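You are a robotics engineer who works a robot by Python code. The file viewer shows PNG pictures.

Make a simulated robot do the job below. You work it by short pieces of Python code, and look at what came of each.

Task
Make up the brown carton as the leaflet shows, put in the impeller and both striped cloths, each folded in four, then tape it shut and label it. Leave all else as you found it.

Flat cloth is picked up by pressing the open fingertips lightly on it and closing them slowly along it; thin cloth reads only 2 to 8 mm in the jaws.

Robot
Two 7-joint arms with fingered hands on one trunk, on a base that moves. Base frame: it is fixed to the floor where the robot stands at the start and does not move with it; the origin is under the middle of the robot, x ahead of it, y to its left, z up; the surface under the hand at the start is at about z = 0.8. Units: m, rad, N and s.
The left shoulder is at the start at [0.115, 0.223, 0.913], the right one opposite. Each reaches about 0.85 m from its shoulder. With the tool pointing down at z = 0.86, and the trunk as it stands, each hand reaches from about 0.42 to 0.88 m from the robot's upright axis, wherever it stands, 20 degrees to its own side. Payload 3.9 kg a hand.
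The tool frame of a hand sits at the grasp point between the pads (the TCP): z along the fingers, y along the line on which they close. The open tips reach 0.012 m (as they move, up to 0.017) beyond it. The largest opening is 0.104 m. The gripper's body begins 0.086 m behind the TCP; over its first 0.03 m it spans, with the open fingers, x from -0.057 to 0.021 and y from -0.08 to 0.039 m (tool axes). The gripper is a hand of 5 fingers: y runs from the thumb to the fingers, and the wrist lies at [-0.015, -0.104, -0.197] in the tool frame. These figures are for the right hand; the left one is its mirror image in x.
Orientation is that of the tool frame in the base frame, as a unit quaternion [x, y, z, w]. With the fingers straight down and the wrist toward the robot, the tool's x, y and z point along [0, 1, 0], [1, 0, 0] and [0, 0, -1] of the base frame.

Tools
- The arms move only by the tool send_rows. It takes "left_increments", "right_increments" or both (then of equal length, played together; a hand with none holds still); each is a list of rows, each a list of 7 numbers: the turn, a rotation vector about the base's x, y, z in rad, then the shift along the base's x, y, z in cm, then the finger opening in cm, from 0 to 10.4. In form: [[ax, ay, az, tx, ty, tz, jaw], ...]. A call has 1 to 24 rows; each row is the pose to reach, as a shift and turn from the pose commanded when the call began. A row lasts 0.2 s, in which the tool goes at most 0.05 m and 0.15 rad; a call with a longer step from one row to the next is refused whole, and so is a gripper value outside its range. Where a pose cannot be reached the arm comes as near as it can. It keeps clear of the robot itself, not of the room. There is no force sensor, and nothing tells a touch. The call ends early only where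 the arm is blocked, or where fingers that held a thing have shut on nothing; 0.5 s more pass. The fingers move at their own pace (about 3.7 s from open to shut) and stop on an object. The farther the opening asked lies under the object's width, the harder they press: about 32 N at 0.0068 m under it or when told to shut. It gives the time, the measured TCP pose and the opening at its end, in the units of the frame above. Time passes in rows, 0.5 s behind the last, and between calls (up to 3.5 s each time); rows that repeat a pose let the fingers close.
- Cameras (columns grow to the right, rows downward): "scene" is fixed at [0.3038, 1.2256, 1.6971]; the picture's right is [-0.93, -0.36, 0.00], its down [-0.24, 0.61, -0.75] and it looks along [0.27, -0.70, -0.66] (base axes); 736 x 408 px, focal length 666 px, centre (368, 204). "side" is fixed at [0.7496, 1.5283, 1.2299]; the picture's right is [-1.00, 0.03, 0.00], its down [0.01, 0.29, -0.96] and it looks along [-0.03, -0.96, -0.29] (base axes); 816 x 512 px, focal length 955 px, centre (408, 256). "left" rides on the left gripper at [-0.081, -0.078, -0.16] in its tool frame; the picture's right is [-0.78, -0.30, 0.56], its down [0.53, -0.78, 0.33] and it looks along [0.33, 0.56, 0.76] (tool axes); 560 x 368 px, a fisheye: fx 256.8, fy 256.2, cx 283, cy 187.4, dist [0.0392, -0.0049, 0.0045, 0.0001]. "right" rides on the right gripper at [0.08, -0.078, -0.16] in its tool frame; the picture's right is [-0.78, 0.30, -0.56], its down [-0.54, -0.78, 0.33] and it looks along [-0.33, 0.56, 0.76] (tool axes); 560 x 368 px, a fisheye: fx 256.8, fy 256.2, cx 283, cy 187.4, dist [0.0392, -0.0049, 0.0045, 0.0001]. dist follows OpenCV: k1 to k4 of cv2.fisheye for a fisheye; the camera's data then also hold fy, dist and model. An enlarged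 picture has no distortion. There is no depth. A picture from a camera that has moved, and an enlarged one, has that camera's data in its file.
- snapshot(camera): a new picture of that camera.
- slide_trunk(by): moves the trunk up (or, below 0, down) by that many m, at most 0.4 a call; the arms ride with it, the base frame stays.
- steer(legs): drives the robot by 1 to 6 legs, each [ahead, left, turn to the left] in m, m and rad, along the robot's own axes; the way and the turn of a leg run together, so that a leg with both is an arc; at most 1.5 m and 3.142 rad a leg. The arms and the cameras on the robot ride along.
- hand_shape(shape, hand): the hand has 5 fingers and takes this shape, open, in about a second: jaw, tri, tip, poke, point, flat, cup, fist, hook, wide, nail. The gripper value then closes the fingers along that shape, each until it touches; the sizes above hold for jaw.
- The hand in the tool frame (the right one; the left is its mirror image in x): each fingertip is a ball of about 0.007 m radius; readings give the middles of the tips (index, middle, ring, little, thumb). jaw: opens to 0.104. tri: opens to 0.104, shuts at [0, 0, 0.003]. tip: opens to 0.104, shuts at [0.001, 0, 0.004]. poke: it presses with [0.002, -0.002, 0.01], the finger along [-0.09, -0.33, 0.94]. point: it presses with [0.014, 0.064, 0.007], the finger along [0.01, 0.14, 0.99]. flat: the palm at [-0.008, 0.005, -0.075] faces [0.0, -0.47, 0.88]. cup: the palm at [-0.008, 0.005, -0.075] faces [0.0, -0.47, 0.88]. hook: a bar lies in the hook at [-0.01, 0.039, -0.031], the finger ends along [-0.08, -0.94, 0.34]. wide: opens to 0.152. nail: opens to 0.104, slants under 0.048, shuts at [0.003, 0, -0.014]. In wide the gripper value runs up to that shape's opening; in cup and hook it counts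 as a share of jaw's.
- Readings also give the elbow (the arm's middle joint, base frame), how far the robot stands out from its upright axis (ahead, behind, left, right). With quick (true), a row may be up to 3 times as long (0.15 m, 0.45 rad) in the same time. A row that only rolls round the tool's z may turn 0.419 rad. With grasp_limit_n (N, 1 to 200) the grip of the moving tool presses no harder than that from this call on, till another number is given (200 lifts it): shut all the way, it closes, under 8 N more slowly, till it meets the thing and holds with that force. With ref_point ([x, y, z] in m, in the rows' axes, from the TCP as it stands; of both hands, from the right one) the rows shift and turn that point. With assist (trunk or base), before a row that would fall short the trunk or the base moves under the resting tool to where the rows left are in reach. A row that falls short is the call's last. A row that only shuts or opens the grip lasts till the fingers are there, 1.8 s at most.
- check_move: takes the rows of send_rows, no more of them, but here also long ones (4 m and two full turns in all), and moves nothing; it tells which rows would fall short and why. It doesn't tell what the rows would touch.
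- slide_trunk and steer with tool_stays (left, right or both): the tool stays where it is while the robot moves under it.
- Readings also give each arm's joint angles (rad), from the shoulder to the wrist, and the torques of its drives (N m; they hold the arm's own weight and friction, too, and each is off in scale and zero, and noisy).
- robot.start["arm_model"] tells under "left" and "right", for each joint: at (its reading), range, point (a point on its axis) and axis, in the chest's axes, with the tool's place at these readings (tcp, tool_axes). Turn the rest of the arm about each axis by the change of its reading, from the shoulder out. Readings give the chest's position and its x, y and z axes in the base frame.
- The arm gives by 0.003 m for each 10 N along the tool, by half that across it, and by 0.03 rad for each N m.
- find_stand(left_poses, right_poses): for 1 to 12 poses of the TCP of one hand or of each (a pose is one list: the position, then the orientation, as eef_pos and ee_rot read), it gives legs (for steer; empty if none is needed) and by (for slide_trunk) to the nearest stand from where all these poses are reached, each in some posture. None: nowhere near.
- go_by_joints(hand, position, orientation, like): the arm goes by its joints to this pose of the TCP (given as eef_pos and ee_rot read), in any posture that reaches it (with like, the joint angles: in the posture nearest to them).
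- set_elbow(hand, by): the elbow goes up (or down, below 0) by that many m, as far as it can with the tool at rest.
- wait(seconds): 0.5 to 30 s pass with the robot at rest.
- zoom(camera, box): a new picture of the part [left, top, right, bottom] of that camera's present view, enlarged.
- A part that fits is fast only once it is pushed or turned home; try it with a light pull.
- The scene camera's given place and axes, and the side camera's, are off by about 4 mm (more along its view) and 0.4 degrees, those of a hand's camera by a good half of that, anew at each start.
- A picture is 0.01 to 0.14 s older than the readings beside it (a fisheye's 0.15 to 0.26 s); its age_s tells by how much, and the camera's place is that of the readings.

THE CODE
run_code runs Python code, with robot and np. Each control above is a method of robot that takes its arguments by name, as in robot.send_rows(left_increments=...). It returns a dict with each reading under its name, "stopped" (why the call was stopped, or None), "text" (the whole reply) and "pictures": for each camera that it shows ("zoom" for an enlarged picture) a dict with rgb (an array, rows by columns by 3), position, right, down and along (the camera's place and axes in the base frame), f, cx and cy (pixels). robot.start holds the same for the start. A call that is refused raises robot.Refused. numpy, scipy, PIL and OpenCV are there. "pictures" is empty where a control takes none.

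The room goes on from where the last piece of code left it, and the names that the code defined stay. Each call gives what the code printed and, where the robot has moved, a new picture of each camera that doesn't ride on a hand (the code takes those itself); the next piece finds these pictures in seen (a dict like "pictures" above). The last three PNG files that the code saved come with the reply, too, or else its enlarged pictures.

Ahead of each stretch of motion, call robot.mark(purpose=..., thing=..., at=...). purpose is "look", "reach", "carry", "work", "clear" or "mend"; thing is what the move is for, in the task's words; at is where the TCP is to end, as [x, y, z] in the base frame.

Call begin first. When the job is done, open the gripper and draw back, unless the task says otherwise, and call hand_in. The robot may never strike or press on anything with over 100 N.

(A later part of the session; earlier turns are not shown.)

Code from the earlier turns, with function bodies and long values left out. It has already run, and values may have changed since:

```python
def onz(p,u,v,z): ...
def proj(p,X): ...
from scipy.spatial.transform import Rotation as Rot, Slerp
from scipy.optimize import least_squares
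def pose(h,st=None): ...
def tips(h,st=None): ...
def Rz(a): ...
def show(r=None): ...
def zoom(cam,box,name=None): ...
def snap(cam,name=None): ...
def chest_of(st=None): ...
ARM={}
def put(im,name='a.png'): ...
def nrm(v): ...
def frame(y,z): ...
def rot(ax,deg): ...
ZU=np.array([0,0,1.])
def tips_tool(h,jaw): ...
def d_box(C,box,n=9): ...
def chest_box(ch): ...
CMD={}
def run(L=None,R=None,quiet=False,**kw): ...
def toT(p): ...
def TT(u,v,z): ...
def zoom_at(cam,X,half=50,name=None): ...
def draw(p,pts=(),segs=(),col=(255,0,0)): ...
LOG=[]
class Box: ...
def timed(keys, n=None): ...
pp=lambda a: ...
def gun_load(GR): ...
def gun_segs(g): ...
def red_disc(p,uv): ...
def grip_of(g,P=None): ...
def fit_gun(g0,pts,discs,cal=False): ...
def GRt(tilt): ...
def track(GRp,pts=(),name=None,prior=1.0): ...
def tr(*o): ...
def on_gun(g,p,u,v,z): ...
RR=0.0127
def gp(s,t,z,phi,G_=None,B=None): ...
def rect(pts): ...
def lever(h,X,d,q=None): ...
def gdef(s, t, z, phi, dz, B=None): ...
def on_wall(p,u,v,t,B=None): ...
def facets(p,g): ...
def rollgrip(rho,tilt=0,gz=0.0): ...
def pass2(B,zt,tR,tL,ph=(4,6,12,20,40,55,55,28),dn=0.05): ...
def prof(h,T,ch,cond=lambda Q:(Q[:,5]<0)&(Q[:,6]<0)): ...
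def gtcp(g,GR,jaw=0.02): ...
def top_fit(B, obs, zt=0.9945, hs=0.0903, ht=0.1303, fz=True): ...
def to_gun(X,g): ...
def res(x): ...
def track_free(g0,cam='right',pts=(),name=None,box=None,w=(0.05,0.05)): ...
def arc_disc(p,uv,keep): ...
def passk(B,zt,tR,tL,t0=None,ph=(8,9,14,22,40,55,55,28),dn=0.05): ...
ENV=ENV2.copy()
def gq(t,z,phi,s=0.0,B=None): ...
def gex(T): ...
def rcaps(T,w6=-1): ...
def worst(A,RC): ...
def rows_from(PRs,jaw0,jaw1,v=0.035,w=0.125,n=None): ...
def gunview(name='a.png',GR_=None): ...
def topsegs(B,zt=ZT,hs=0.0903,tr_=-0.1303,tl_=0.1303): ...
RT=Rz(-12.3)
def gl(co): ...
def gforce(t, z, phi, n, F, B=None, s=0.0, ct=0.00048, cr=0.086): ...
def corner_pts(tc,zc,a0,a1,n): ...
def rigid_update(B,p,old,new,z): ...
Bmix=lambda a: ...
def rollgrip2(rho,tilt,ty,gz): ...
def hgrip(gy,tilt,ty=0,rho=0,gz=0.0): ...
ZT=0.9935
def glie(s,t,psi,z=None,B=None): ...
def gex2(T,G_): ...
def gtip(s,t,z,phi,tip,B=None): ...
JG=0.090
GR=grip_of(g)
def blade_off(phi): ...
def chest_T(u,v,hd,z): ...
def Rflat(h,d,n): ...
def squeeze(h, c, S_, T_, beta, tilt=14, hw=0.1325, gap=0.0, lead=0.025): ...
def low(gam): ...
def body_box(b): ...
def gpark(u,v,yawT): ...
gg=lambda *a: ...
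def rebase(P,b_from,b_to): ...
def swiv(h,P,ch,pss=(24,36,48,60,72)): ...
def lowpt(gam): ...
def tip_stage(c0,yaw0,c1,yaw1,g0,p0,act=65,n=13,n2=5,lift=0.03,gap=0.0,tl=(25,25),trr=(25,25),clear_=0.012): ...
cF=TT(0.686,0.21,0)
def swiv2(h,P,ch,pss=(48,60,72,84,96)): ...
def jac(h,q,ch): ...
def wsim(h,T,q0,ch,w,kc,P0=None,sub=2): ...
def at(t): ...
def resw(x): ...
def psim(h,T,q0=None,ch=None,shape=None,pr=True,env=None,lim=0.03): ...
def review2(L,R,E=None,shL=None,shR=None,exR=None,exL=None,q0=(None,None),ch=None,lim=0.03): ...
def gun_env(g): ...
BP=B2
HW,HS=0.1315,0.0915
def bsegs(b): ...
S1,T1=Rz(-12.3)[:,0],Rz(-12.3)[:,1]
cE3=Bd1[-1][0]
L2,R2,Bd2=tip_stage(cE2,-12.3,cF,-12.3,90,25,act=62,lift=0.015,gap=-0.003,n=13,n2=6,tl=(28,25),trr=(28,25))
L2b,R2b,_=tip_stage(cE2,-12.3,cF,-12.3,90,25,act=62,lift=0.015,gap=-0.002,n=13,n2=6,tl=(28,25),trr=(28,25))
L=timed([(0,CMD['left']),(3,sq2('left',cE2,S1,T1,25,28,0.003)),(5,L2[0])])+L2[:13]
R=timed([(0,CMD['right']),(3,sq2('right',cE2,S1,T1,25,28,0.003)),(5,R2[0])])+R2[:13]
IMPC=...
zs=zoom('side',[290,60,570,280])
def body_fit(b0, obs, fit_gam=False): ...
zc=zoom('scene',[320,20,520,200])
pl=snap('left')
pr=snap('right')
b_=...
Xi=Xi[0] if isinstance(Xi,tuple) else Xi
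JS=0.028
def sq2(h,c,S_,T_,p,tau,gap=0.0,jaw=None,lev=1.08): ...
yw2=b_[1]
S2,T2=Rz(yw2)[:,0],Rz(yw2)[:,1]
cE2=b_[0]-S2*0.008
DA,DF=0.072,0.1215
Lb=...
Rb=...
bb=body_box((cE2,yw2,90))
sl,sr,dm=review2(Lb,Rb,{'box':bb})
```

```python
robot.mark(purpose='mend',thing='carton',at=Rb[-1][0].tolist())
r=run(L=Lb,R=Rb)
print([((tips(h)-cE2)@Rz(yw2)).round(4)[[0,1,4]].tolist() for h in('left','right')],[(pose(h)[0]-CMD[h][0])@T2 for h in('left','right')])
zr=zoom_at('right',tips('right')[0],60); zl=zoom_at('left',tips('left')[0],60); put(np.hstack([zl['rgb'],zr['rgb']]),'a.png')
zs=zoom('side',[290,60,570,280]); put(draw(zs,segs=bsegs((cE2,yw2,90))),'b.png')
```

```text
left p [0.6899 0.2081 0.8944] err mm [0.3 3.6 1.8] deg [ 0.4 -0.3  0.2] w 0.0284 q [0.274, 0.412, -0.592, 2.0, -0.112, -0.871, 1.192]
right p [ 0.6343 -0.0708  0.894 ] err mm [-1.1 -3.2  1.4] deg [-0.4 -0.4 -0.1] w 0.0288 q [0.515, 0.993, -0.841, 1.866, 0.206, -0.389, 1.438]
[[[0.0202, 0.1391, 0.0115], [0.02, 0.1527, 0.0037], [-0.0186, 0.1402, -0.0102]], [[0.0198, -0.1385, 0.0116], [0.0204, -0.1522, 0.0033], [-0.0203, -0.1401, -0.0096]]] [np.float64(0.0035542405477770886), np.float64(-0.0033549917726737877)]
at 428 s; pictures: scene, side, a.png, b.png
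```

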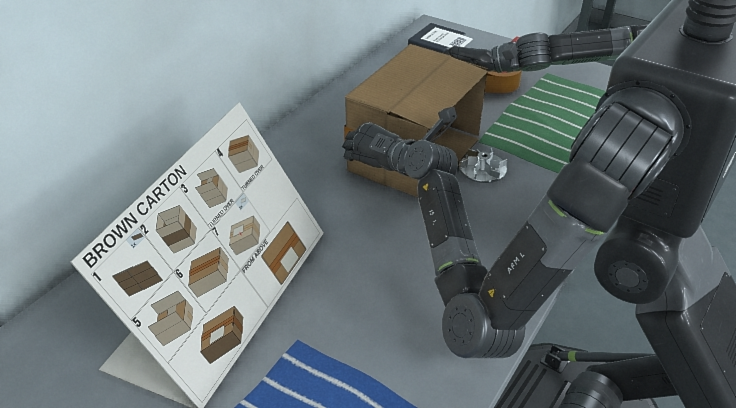

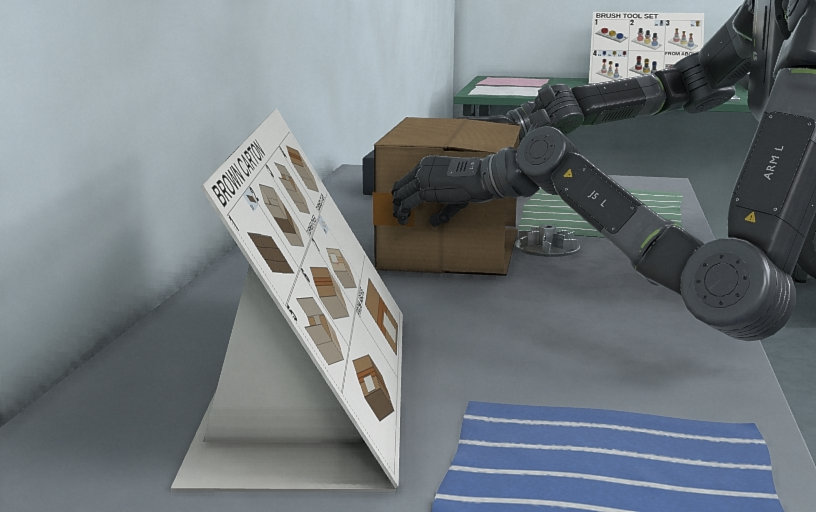

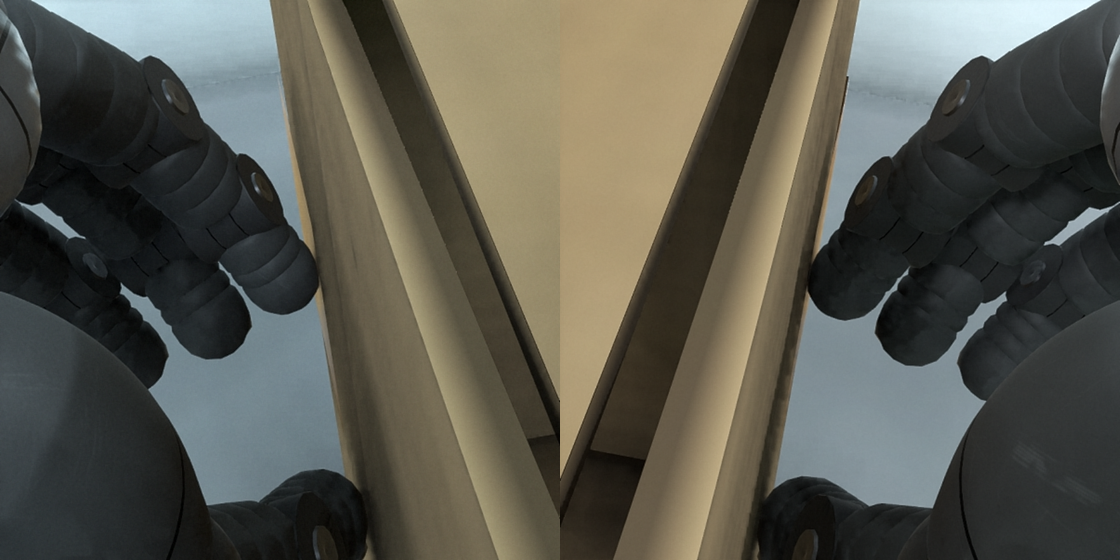

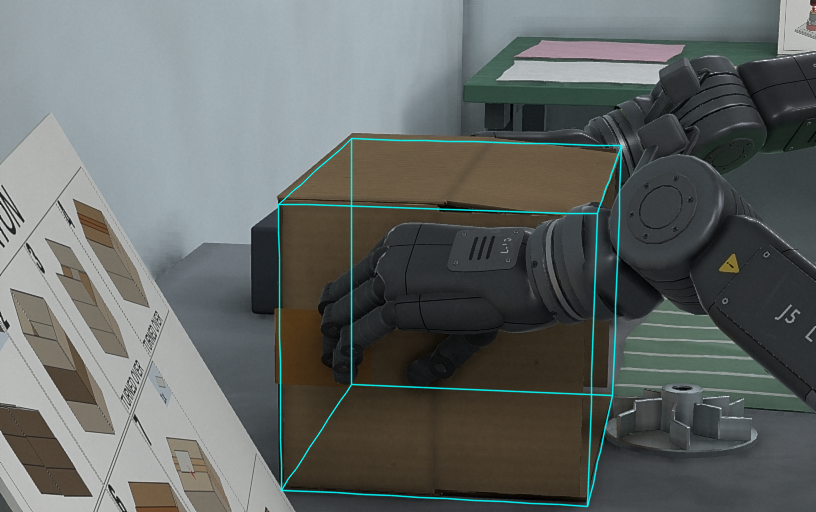

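```python
cF=TT(0.652,0.21,0)
kw=dict(act=64,lift=0.02,n=14,n2=6,tl=(30,25),trr=(30,25))
L2,R2,Bd2=tip_stage(cE2,yw2,cF,-12.3,90,25,gap=-0.0045,**kw); L2b,R2b,_=tip_stage(cE2,yw2,cF,-12.3,90,25,gap=-0.002,**kw)
IMPC=[(ENV['imp'][0]+[0,0,-0.005]+0.04*np.array([np.cos(a),np.sin(a),0]),ENV['imp'][0]+[0,0,0.006],0.012) for a in np.arange(0,6.28,0.5)]
print([round(float(d_box(IMPC,body_box(b))),3) for b in Bd2]); print([toT(b[0]).round(3)[0] for b in Bd2])
sl,sr,dm=review2(L2[1:],R2[1:])
```

```text
[-0.003, -0.003, 0.0, 0.014, 0.026, 0.04, 0.051, 0.059, 0.063, 0.063, 0.061, 0.056, 0.048, 0.041, 0.034, 0.038, 0.041, 0.043, 0.044, 0.045, 0.045]
[np.float64(0.633), np.float64(0.633), np.float64(0.633), np.float64(0.632), np.float64(0.63), np.float64(0.628), np.float64(0.626), np.float64(0.624), np.float64(0.622), np.float64(0.62), np.float64(0.617), np.float64(0.616), np.float64(0.614), np.float64(0.612), np.float64(0.611), np.float64(0.623), np.float64(0.634), np.float64(0.642), np.float64(0.647), np.float64(0.651), np.float64(0.652)]
left n 20 ikerr 0.0000 margin 0.14 (J6 row 13) elbow z min 0.901 q [ 0.94  0.21 -0.61  1.17  0.81 -1.71  0.97] {}
right n 20 ikerr 0.0000 margin 0.53 (J6 row 13) elbow z min 1.031 q [ 1.23  0.55 -1.2   1.02  1.43 -1.43  0.73] {}
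 arms 0.206 row 13 chest 0.193 steps [0.014, 0.112] [0.014, 0.112]
at 428 s; pictures: none, as the robot has not moved
```

```python
kw['act']=61
L2,R2,Bd2=tip_stage(cE2,yw2,cF,-12.3,90,25,gap=-0.0045,**kw); L2b,R2b,_=tip_stage(cE2,yw2,cF,-12.3,90,25,gap=-0.002,**kw)
robot.mark(purpose='work',thing='carton',at=R2[-1][0].tolist())
r=run(L=L2[1:10],R=R2[1:10])
zs=zoom('side',[310,40,590,280]); put(draw(zs,segs=bsegs(Bd2[9])),'a.png'); print(Bd2[9])
```

```text
left p [0.6779 0.2125 0.9332] err mm [2.7 4.1 0.3] deg [ 0.5 -0.1 -0.2] w 0.028 q [0.696, 0.328, -0.527, 1.861, 0.553, -1.676, 1.103]
right p [ 0.6174 -0.0678  0.9323] err mm [-0.7 -5.8 -0.6] deg [-0.6  0.1  0. ] w 0.03 q [1.127, 0.955, -1.136, 1.747, 1.21, -1.1, 1.035]
(array([0.6465, 0.0732, 0.9314]), np.float64(-11.916263654206848), np.float64(128.3000675872936))
at 430 s; pictures: scene, side, a.png
```

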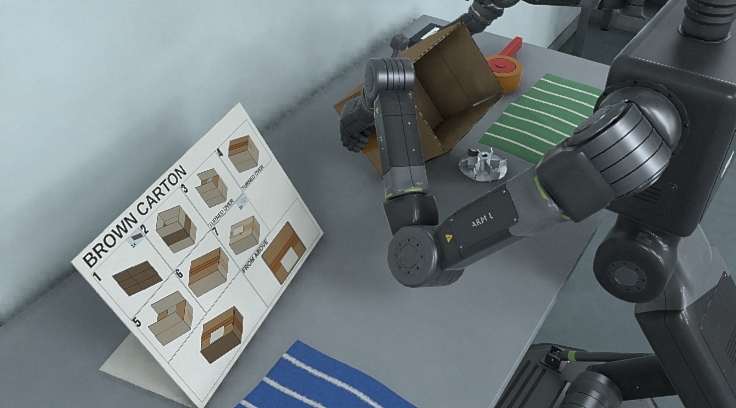

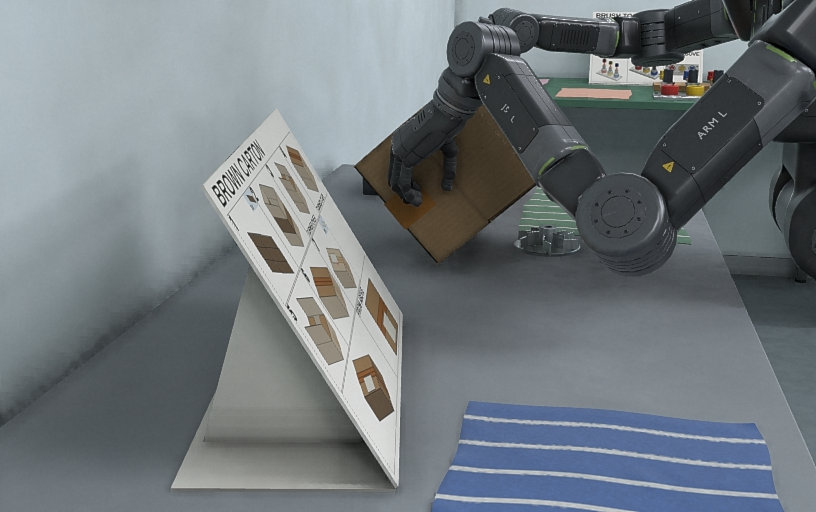

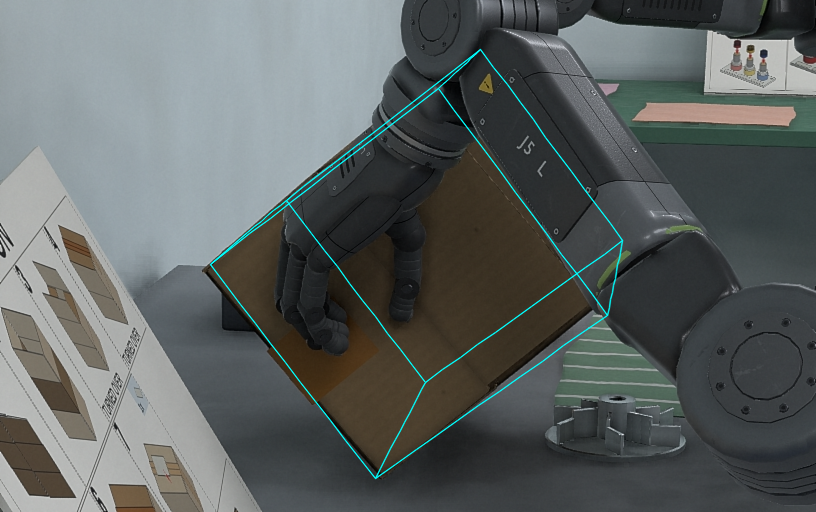

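```python
r=run(L=L2[10:14]+L2b[14:],R=R2[10:14]+R2b[14:])
zs=zoom('side',[310,60,590,290]); put(draw(zs,segs=bsegs(Bd2[-1])),'a.png'); print(Bd2[-1],[(pose(h)[0]-CMD[h][0]).round(4) for h in('left','right')])
```

```text
left p [0.7133 0.2064 0.8746] err mm [0.8 2.9 1. ] deg [ 0.1  0.  -0.2] w 0.0316 q [0.899, 0.23, -0.586, 1.26, 0.771, -1.703, 0.969]
right p [ 0.6522 -0.0742  0.8754] err mm [-0.4 -2.9  1.8] deg [-0.2 -0.3  0. ] w 0.0268 q [1.213, 0.616, -1.194, 1.122, 1.408, -1.375, 0.764]
(array([0.6818, 0.0663, 0.8722]), -12.3, np.float64(179.9)) [array([0.0008, 0.0029, 0.001 ]), array([-0.0004, -0.0029,  0.0018])]
at 433 s; pictures: scene, side, a.png
```

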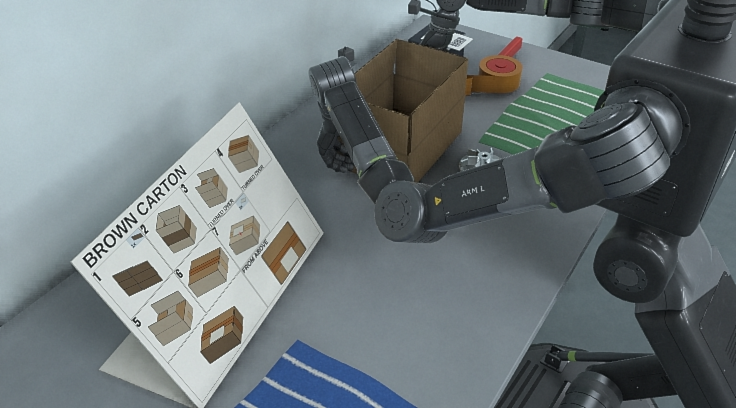

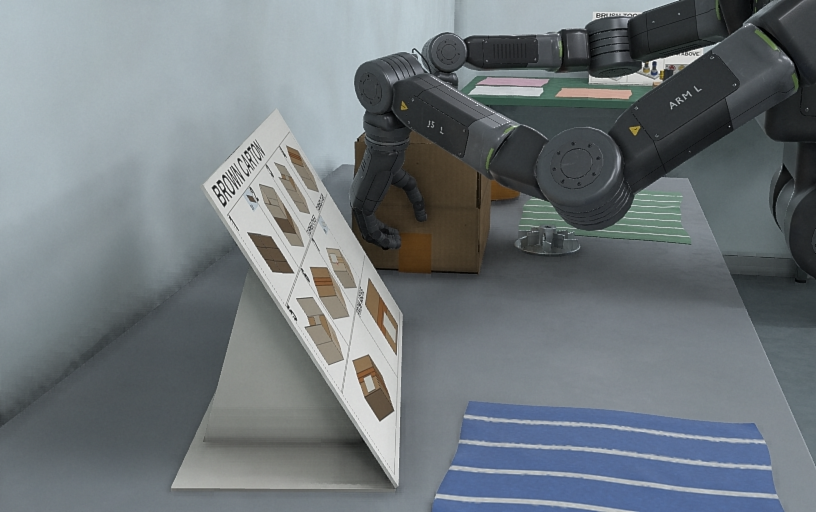

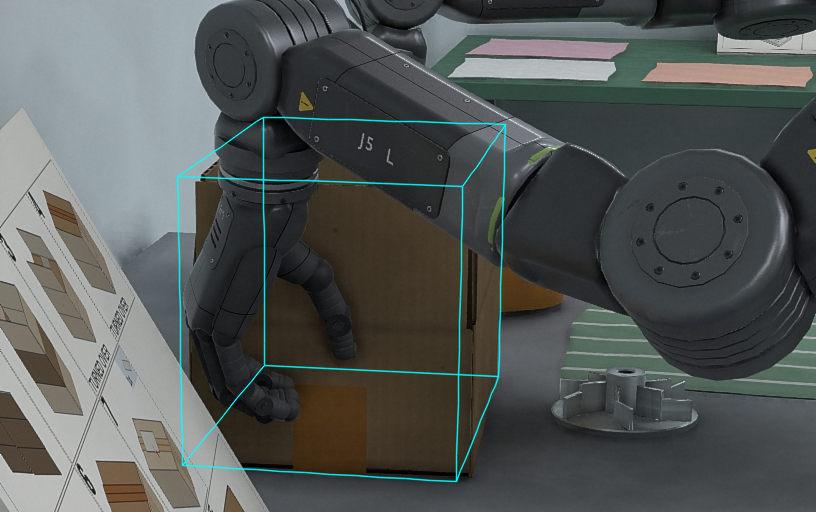

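```python
zi=zoom_at('side',ENV['imp'][0],32); put(zi['rgb'],'a.png')
zc=zoom('scene',[330,25,510,195]); put(zc['rgb'],'b.png'); pl=snap('left'); pr=snap('right'); put(np.vstack([pl['rgb'],pr['rgb']]),'c.png')
```

```text
at 433 s; pictures: a.png, b.png, c.png
```

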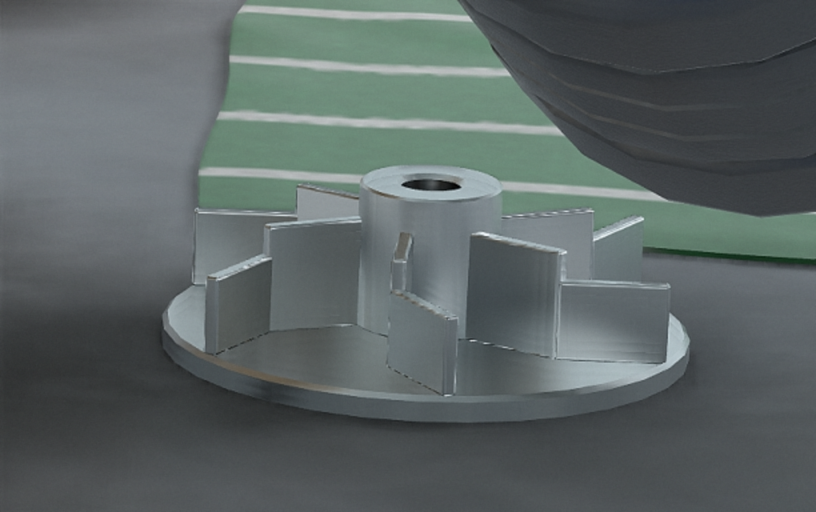

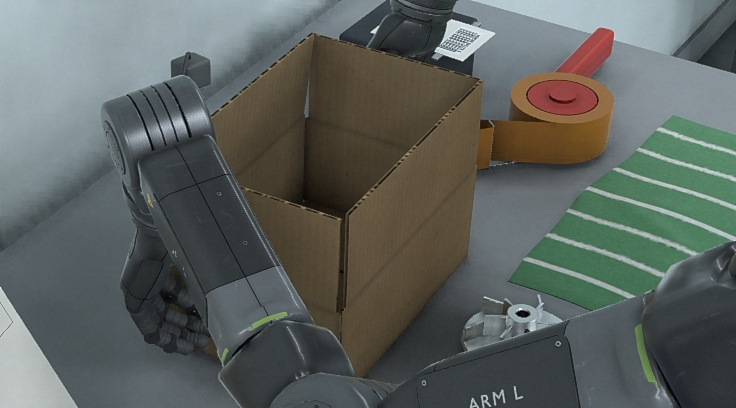

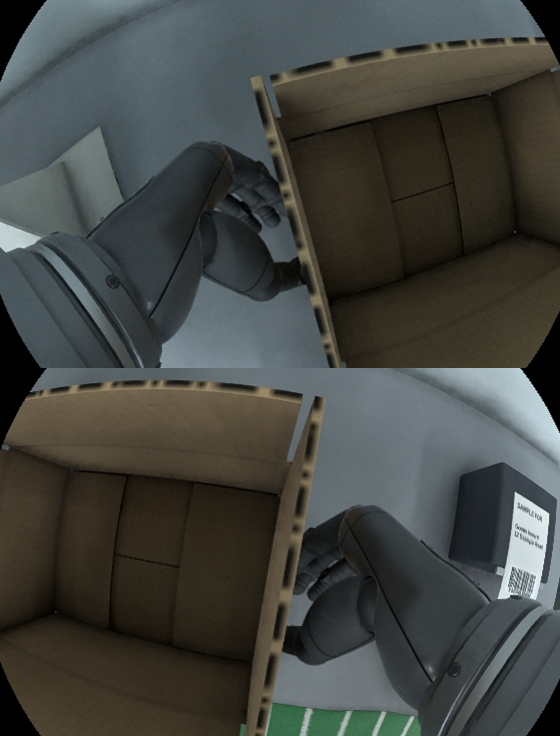

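```python
import inspect
import dis
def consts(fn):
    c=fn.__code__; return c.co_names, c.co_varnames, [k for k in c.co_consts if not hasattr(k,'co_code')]
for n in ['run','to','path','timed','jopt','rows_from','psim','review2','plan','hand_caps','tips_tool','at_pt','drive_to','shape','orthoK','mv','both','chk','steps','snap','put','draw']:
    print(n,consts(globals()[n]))
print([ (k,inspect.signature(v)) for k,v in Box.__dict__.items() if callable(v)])
print(BP.__dict__)
ps=snap('scene','a.png'); pl=snap('left','b.png'); pr=snap('right','c.png')
show()
```

```text
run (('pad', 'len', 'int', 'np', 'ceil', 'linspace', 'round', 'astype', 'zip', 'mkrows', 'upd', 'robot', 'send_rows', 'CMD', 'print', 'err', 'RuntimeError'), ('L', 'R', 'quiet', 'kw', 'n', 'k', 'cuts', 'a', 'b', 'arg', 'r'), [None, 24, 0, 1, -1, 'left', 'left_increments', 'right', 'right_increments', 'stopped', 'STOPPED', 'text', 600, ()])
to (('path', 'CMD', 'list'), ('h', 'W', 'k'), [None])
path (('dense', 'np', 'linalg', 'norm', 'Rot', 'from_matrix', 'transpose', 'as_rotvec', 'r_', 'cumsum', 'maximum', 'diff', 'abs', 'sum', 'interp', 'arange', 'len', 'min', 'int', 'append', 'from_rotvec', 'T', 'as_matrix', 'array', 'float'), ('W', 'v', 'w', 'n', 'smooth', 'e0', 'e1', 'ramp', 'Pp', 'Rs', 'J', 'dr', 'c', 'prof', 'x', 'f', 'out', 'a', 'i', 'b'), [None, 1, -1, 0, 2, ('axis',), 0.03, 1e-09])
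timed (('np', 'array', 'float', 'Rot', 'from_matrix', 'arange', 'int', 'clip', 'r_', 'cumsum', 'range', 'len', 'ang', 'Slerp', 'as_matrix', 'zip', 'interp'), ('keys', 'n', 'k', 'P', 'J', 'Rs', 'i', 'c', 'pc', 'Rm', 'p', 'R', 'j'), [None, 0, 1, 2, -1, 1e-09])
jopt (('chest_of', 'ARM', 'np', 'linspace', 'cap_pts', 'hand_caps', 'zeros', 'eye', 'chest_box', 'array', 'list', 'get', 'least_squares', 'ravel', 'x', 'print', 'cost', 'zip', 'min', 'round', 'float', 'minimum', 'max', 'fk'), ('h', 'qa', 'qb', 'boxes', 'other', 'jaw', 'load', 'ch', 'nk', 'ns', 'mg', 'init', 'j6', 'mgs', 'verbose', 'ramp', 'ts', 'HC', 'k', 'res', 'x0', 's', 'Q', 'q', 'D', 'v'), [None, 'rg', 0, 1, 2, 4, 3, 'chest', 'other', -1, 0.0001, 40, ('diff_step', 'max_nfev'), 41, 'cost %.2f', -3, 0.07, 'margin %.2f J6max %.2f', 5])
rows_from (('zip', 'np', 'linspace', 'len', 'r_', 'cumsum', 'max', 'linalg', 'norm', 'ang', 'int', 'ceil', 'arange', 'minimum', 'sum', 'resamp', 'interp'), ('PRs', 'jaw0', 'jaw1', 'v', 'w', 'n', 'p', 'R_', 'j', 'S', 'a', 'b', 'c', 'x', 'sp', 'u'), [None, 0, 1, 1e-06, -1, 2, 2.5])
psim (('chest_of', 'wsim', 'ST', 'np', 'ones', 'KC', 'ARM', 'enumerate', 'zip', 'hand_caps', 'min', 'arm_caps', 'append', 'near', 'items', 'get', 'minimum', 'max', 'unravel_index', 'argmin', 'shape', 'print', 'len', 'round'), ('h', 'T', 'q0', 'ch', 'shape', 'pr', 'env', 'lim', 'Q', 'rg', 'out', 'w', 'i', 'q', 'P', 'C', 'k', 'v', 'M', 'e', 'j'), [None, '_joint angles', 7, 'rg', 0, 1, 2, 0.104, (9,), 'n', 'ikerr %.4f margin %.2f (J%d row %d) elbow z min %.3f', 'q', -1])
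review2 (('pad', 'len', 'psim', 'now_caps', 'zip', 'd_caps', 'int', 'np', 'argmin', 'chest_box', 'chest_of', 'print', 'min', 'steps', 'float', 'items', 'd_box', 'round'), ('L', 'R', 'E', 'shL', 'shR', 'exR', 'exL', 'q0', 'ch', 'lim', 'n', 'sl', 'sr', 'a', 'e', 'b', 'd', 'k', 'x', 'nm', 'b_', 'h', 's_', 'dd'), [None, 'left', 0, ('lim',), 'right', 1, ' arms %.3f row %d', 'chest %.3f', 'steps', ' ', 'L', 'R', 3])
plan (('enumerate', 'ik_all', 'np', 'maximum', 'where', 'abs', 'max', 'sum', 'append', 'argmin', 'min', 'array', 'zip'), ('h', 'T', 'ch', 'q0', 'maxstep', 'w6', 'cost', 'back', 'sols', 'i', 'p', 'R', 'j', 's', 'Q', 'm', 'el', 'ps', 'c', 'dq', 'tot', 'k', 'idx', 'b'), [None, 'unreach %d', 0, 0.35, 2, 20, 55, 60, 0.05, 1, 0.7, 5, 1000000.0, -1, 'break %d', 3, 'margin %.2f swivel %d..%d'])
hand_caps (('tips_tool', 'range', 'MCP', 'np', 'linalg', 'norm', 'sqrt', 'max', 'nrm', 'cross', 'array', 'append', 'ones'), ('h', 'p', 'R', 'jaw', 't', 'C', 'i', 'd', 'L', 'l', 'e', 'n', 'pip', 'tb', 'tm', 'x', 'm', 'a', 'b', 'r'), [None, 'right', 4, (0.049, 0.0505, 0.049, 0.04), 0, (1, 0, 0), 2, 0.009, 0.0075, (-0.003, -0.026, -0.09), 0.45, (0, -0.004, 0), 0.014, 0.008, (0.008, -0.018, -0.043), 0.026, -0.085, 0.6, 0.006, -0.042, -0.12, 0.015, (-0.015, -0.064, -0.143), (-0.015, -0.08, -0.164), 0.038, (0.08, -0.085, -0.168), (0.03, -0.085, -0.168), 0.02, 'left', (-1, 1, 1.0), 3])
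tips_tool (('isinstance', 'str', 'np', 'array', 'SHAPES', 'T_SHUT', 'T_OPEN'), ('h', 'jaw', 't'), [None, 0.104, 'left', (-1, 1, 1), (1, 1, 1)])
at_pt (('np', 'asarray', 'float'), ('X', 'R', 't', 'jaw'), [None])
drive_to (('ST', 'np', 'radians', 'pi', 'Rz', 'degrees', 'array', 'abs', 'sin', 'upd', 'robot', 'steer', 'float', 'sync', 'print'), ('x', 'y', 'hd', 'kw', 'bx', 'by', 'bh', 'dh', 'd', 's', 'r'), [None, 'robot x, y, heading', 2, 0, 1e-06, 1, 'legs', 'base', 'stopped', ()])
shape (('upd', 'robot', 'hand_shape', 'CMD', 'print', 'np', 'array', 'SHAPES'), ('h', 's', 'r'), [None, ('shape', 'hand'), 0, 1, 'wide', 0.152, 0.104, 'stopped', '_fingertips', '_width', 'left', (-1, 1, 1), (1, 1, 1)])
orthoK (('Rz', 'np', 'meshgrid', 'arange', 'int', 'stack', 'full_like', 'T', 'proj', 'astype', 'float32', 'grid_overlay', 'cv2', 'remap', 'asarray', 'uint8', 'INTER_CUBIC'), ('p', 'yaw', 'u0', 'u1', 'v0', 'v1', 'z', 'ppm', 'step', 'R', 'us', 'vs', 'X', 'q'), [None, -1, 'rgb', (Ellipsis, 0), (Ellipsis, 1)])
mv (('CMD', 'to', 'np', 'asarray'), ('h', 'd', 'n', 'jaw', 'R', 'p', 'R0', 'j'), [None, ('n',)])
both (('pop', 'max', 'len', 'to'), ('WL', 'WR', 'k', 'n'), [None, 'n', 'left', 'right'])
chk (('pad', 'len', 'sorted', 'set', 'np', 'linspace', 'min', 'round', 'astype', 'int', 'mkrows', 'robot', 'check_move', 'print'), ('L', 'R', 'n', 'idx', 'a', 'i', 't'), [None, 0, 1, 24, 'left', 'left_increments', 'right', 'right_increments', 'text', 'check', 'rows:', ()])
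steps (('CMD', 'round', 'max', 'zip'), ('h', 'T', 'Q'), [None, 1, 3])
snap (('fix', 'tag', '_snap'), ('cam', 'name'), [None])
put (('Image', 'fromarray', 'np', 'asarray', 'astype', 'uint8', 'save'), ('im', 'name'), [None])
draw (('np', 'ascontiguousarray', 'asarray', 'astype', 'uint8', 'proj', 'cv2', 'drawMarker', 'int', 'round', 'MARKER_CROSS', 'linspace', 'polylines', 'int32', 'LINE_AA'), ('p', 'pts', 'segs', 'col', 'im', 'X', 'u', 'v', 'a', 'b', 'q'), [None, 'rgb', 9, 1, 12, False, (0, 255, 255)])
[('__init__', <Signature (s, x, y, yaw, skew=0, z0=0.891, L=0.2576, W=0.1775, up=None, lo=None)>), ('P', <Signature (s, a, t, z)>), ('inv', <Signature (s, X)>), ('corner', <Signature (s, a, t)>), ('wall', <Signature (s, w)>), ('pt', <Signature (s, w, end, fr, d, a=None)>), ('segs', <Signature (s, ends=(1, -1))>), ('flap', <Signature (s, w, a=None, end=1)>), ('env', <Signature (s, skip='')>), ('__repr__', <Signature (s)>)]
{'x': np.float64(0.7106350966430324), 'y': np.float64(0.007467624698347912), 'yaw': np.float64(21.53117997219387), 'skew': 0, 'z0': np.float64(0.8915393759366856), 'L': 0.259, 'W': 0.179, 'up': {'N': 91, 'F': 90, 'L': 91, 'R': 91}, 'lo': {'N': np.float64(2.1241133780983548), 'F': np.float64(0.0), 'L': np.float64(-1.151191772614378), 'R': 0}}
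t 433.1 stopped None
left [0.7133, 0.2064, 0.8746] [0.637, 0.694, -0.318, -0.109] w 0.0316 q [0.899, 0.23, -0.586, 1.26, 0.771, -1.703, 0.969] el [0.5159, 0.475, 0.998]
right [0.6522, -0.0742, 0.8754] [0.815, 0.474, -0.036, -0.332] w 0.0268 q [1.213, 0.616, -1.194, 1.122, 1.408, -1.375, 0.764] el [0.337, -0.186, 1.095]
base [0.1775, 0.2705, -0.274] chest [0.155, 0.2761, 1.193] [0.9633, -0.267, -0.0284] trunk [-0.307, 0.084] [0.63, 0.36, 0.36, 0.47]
at 433 s; pictures: a.png, b.png, c.png
```

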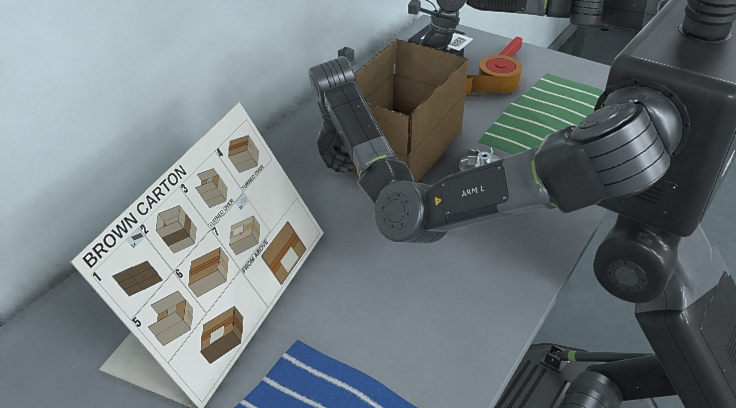

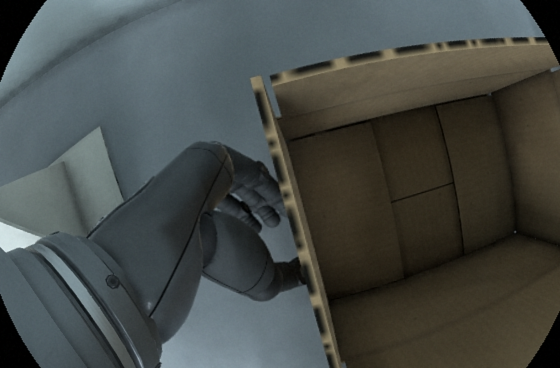

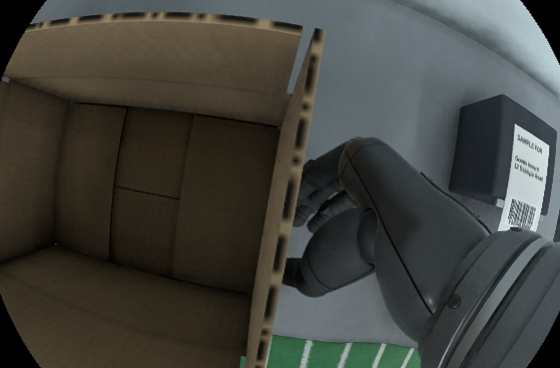

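```python
zc=zoom('scene',[340,25,520,195],'a.png'); print(zc['rgb'].shape)
zl=zoom('scene',[130,170,320,390],'b.png')
zs=zoom_at('side',TT(0.6,0.2,0.88),120,'c.png')
```

```text
(408, 736, 3)
at 433 s; pictures: a.png, b.png, c.png
```

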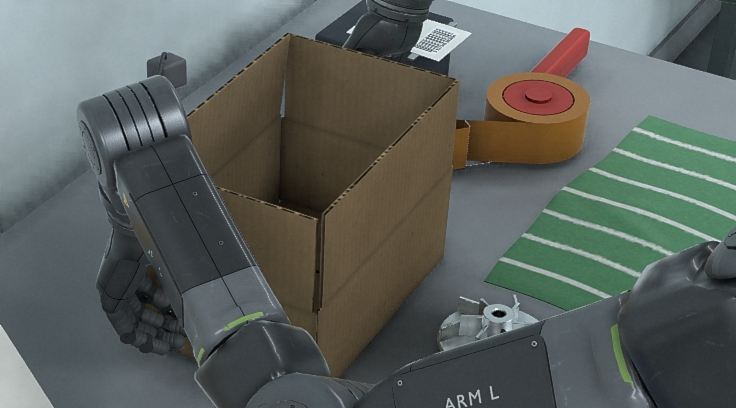

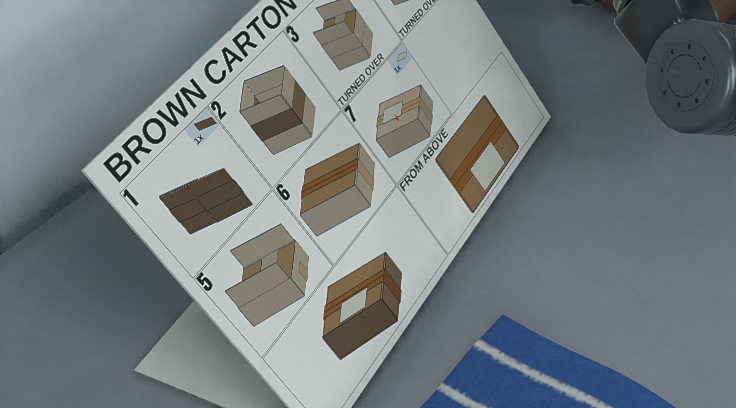

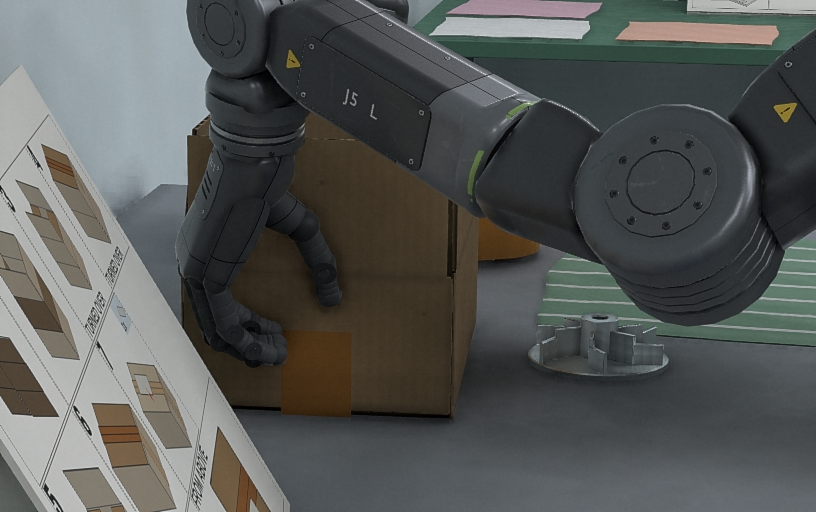

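```python
for nm,(u,v,z) in dict(fr=(290,33,0.993),nr=(459,80,0.993),nl=(321,213,0.993),bnr=(443,260,0.80),bnl=(335,377,0.80)).items():
    X=onz(zc,u,v,z); print(nm,np.round(X,4),np.round(toT(X),4))
X=tr((zc,499,313),(zs,600,317)); print('hub',X)
print(onz(zc,499,313,0.833),onz(zs,600,317,0.833))
# hand cams
for nm,p,(u,v,z) in [('L far-left inner bottom',pl,(289,139,0.806)),('L far-right inner bottom',pl,(490,93,0.806)),('L near-right inner bottom',pl,(515,232,0.806)),('R far-left',pr,(73,103,0.806)),('R near-left',pr,(55,243,0.806)),('R far-right',pr,(281,125,0.806))]:
    X=onz(p,u,v,z); print(nm,np.round(toT(X),4))
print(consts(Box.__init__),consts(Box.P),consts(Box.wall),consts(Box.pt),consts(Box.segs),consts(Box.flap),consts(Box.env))
B1=Box(*TT(0.645,0.21,0)[:2],-12.3,z0=0.80); print(B1, B1.P(0.1,0,0),B1.P(0,0.1,0),B1.P(0,0,0.1))
print(B1.env())
```

```text
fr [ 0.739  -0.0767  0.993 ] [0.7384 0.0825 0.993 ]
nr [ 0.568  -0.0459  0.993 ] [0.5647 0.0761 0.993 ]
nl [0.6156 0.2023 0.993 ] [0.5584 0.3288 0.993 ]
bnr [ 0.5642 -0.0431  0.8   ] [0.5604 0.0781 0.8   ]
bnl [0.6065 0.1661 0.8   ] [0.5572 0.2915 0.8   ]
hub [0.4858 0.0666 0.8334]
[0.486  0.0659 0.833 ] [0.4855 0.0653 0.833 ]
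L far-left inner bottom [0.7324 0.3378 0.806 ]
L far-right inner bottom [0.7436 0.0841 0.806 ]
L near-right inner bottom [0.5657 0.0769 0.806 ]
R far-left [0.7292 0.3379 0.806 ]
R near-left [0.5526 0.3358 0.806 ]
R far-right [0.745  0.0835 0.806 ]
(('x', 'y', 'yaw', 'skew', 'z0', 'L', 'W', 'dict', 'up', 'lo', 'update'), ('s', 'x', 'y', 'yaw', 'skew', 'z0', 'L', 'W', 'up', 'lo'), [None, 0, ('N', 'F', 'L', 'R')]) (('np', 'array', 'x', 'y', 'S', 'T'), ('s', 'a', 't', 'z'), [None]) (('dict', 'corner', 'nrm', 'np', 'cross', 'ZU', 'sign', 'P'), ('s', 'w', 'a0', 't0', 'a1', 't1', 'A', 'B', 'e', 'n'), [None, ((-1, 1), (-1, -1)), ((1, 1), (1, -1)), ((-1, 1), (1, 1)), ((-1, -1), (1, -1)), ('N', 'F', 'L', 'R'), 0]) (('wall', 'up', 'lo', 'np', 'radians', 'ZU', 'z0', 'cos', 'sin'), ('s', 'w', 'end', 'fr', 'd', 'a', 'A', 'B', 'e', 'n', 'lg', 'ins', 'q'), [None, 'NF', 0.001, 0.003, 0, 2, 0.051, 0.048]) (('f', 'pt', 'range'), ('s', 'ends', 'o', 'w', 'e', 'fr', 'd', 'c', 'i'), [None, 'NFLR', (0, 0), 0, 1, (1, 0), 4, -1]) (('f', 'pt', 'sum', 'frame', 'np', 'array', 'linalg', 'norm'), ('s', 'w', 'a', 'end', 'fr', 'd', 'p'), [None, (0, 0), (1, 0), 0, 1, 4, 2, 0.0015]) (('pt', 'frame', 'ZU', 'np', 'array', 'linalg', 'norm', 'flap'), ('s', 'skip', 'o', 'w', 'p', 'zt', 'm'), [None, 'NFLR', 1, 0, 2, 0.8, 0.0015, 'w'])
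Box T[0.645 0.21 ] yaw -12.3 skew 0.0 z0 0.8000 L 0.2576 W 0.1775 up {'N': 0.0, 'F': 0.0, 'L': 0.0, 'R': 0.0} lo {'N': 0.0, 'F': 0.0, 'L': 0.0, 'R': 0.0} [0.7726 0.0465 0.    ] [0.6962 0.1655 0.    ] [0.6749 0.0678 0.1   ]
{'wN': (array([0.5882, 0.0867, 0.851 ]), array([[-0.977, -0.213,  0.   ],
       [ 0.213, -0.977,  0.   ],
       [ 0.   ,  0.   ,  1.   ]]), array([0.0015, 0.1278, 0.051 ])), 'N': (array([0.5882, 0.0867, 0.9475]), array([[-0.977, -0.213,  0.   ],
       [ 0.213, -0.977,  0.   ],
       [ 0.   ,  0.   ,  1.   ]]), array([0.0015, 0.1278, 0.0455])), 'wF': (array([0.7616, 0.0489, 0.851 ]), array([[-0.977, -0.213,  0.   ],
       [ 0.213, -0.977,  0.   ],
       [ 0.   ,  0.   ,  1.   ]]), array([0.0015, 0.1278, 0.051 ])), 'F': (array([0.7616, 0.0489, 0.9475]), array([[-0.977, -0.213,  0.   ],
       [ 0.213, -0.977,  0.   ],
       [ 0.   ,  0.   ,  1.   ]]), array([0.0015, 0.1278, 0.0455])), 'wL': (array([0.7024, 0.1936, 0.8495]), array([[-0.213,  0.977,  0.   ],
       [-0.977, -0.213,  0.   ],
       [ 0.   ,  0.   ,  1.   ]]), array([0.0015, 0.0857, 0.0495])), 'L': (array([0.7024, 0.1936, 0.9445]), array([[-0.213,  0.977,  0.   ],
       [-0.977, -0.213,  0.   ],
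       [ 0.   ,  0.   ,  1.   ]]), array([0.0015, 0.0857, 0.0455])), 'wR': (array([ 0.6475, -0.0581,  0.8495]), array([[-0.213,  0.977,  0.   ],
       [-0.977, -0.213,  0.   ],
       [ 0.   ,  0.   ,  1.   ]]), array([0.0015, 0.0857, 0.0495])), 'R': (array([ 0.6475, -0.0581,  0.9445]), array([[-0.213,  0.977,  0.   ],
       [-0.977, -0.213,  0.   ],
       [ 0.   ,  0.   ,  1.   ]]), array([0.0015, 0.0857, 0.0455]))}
at 433 s; pictures: none, as the robot has not moved
```

```python
BU=Box(*TT(0.6495,0.208,0)[:2],-10.3,z0=0.80,L=0.259,W=0.179)
print(type(LOG),len(LOG)); 
x=LOG[-1]; print(type(x), (x.keys() if isinstance(x,dict) else [type(a) for a in x]))
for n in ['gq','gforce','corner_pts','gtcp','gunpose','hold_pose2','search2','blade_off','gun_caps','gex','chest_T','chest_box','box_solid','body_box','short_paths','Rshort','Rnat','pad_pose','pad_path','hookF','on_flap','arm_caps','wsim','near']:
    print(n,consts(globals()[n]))
print(RR,ZT,JG,GR)
print(chest_box(chest_of()))
print(np.round(ARM['right']['rg'],2),np.round(ARM['left']['rg'],2))
```

```text
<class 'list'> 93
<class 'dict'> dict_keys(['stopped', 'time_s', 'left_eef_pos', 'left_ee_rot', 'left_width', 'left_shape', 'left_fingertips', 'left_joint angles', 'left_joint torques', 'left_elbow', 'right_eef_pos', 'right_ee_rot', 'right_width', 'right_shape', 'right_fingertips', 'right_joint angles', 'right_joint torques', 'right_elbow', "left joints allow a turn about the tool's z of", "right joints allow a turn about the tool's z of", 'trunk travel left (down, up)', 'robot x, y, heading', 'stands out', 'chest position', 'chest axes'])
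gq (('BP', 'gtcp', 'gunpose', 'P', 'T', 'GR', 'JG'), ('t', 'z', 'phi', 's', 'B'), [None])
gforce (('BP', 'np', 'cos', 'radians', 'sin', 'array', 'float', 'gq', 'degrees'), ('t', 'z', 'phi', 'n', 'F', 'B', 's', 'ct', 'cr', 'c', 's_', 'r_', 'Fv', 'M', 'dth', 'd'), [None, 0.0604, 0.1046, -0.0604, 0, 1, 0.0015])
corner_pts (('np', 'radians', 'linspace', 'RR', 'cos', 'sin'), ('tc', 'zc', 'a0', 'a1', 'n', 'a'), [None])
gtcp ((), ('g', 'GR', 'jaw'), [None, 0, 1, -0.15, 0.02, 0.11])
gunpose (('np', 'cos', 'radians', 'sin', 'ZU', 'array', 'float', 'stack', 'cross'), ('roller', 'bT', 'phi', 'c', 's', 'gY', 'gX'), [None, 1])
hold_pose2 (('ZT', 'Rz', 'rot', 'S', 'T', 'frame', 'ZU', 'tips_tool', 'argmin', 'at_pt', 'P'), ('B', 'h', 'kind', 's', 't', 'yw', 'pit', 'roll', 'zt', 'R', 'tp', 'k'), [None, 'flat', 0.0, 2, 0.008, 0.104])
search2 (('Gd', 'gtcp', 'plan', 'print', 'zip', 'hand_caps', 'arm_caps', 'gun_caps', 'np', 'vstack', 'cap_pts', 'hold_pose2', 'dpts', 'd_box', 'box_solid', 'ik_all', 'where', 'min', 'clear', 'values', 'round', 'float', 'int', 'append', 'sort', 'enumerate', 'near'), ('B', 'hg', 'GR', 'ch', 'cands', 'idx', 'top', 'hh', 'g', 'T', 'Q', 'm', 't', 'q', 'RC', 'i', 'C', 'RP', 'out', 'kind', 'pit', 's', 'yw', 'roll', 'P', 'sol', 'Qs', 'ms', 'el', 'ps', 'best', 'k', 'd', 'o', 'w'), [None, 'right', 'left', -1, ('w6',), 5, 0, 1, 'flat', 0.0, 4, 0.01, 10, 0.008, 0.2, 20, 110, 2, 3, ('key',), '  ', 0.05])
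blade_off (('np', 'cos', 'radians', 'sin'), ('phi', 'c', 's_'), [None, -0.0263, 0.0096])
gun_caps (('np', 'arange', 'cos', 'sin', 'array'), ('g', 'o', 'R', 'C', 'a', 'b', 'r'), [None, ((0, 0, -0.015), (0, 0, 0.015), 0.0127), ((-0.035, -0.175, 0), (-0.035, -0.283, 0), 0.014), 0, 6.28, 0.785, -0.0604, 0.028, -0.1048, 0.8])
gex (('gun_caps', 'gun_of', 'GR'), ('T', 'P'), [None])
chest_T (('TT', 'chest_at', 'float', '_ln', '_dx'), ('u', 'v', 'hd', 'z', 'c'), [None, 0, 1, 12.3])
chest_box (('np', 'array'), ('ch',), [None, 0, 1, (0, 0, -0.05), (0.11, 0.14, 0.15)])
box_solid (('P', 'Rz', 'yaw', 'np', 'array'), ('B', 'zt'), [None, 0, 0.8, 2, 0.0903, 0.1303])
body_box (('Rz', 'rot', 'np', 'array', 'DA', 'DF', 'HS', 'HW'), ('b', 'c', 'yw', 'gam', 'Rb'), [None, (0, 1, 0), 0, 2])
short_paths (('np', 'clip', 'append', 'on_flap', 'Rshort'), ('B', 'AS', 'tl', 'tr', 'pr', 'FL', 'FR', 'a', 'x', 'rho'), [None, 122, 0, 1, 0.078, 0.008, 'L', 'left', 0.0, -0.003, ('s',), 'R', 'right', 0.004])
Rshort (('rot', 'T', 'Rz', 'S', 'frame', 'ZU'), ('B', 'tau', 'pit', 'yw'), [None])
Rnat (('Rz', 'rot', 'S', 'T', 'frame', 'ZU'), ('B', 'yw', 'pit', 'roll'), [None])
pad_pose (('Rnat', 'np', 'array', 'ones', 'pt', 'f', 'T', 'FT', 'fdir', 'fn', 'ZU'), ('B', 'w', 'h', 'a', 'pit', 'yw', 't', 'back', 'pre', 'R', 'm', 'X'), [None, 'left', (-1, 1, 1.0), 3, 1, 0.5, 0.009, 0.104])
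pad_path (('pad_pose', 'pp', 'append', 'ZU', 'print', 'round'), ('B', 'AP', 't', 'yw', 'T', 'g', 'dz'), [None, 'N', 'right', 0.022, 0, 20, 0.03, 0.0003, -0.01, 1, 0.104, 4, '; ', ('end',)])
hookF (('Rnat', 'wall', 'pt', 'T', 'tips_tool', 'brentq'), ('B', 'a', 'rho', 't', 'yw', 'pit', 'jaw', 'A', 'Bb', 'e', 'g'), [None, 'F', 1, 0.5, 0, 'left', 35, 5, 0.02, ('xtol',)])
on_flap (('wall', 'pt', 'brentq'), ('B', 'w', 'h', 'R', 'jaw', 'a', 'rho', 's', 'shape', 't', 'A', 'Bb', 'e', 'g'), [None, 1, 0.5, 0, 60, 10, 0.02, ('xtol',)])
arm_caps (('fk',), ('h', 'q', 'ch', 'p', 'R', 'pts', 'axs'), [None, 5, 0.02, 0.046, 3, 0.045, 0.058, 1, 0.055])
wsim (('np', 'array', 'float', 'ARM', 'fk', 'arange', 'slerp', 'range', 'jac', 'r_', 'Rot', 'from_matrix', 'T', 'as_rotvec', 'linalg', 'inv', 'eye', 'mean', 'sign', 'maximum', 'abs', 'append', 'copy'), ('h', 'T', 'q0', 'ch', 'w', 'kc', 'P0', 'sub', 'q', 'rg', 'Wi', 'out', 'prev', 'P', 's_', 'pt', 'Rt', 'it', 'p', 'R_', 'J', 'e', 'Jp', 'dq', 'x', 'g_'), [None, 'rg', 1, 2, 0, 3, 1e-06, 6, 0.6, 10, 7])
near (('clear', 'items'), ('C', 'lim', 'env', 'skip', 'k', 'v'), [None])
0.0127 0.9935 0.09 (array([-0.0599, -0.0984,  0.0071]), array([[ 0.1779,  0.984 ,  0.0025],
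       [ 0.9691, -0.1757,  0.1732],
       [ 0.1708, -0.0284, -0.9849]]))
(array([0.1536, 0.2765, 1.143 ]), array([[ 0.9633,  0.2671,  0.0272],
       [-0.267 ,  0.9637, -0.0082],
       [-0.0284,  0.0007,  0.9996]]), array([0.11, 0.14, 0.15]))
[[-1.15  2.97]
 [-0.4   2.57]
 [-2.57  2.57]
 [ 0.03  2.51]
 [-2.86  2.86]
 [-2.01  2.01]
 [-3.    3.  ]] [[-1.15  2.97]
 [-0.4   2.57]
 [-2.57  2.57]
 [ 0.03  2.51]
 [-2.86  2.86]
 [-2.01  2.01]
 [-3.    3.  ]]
at 433 s; pictures: none, as the robot has not moved
```

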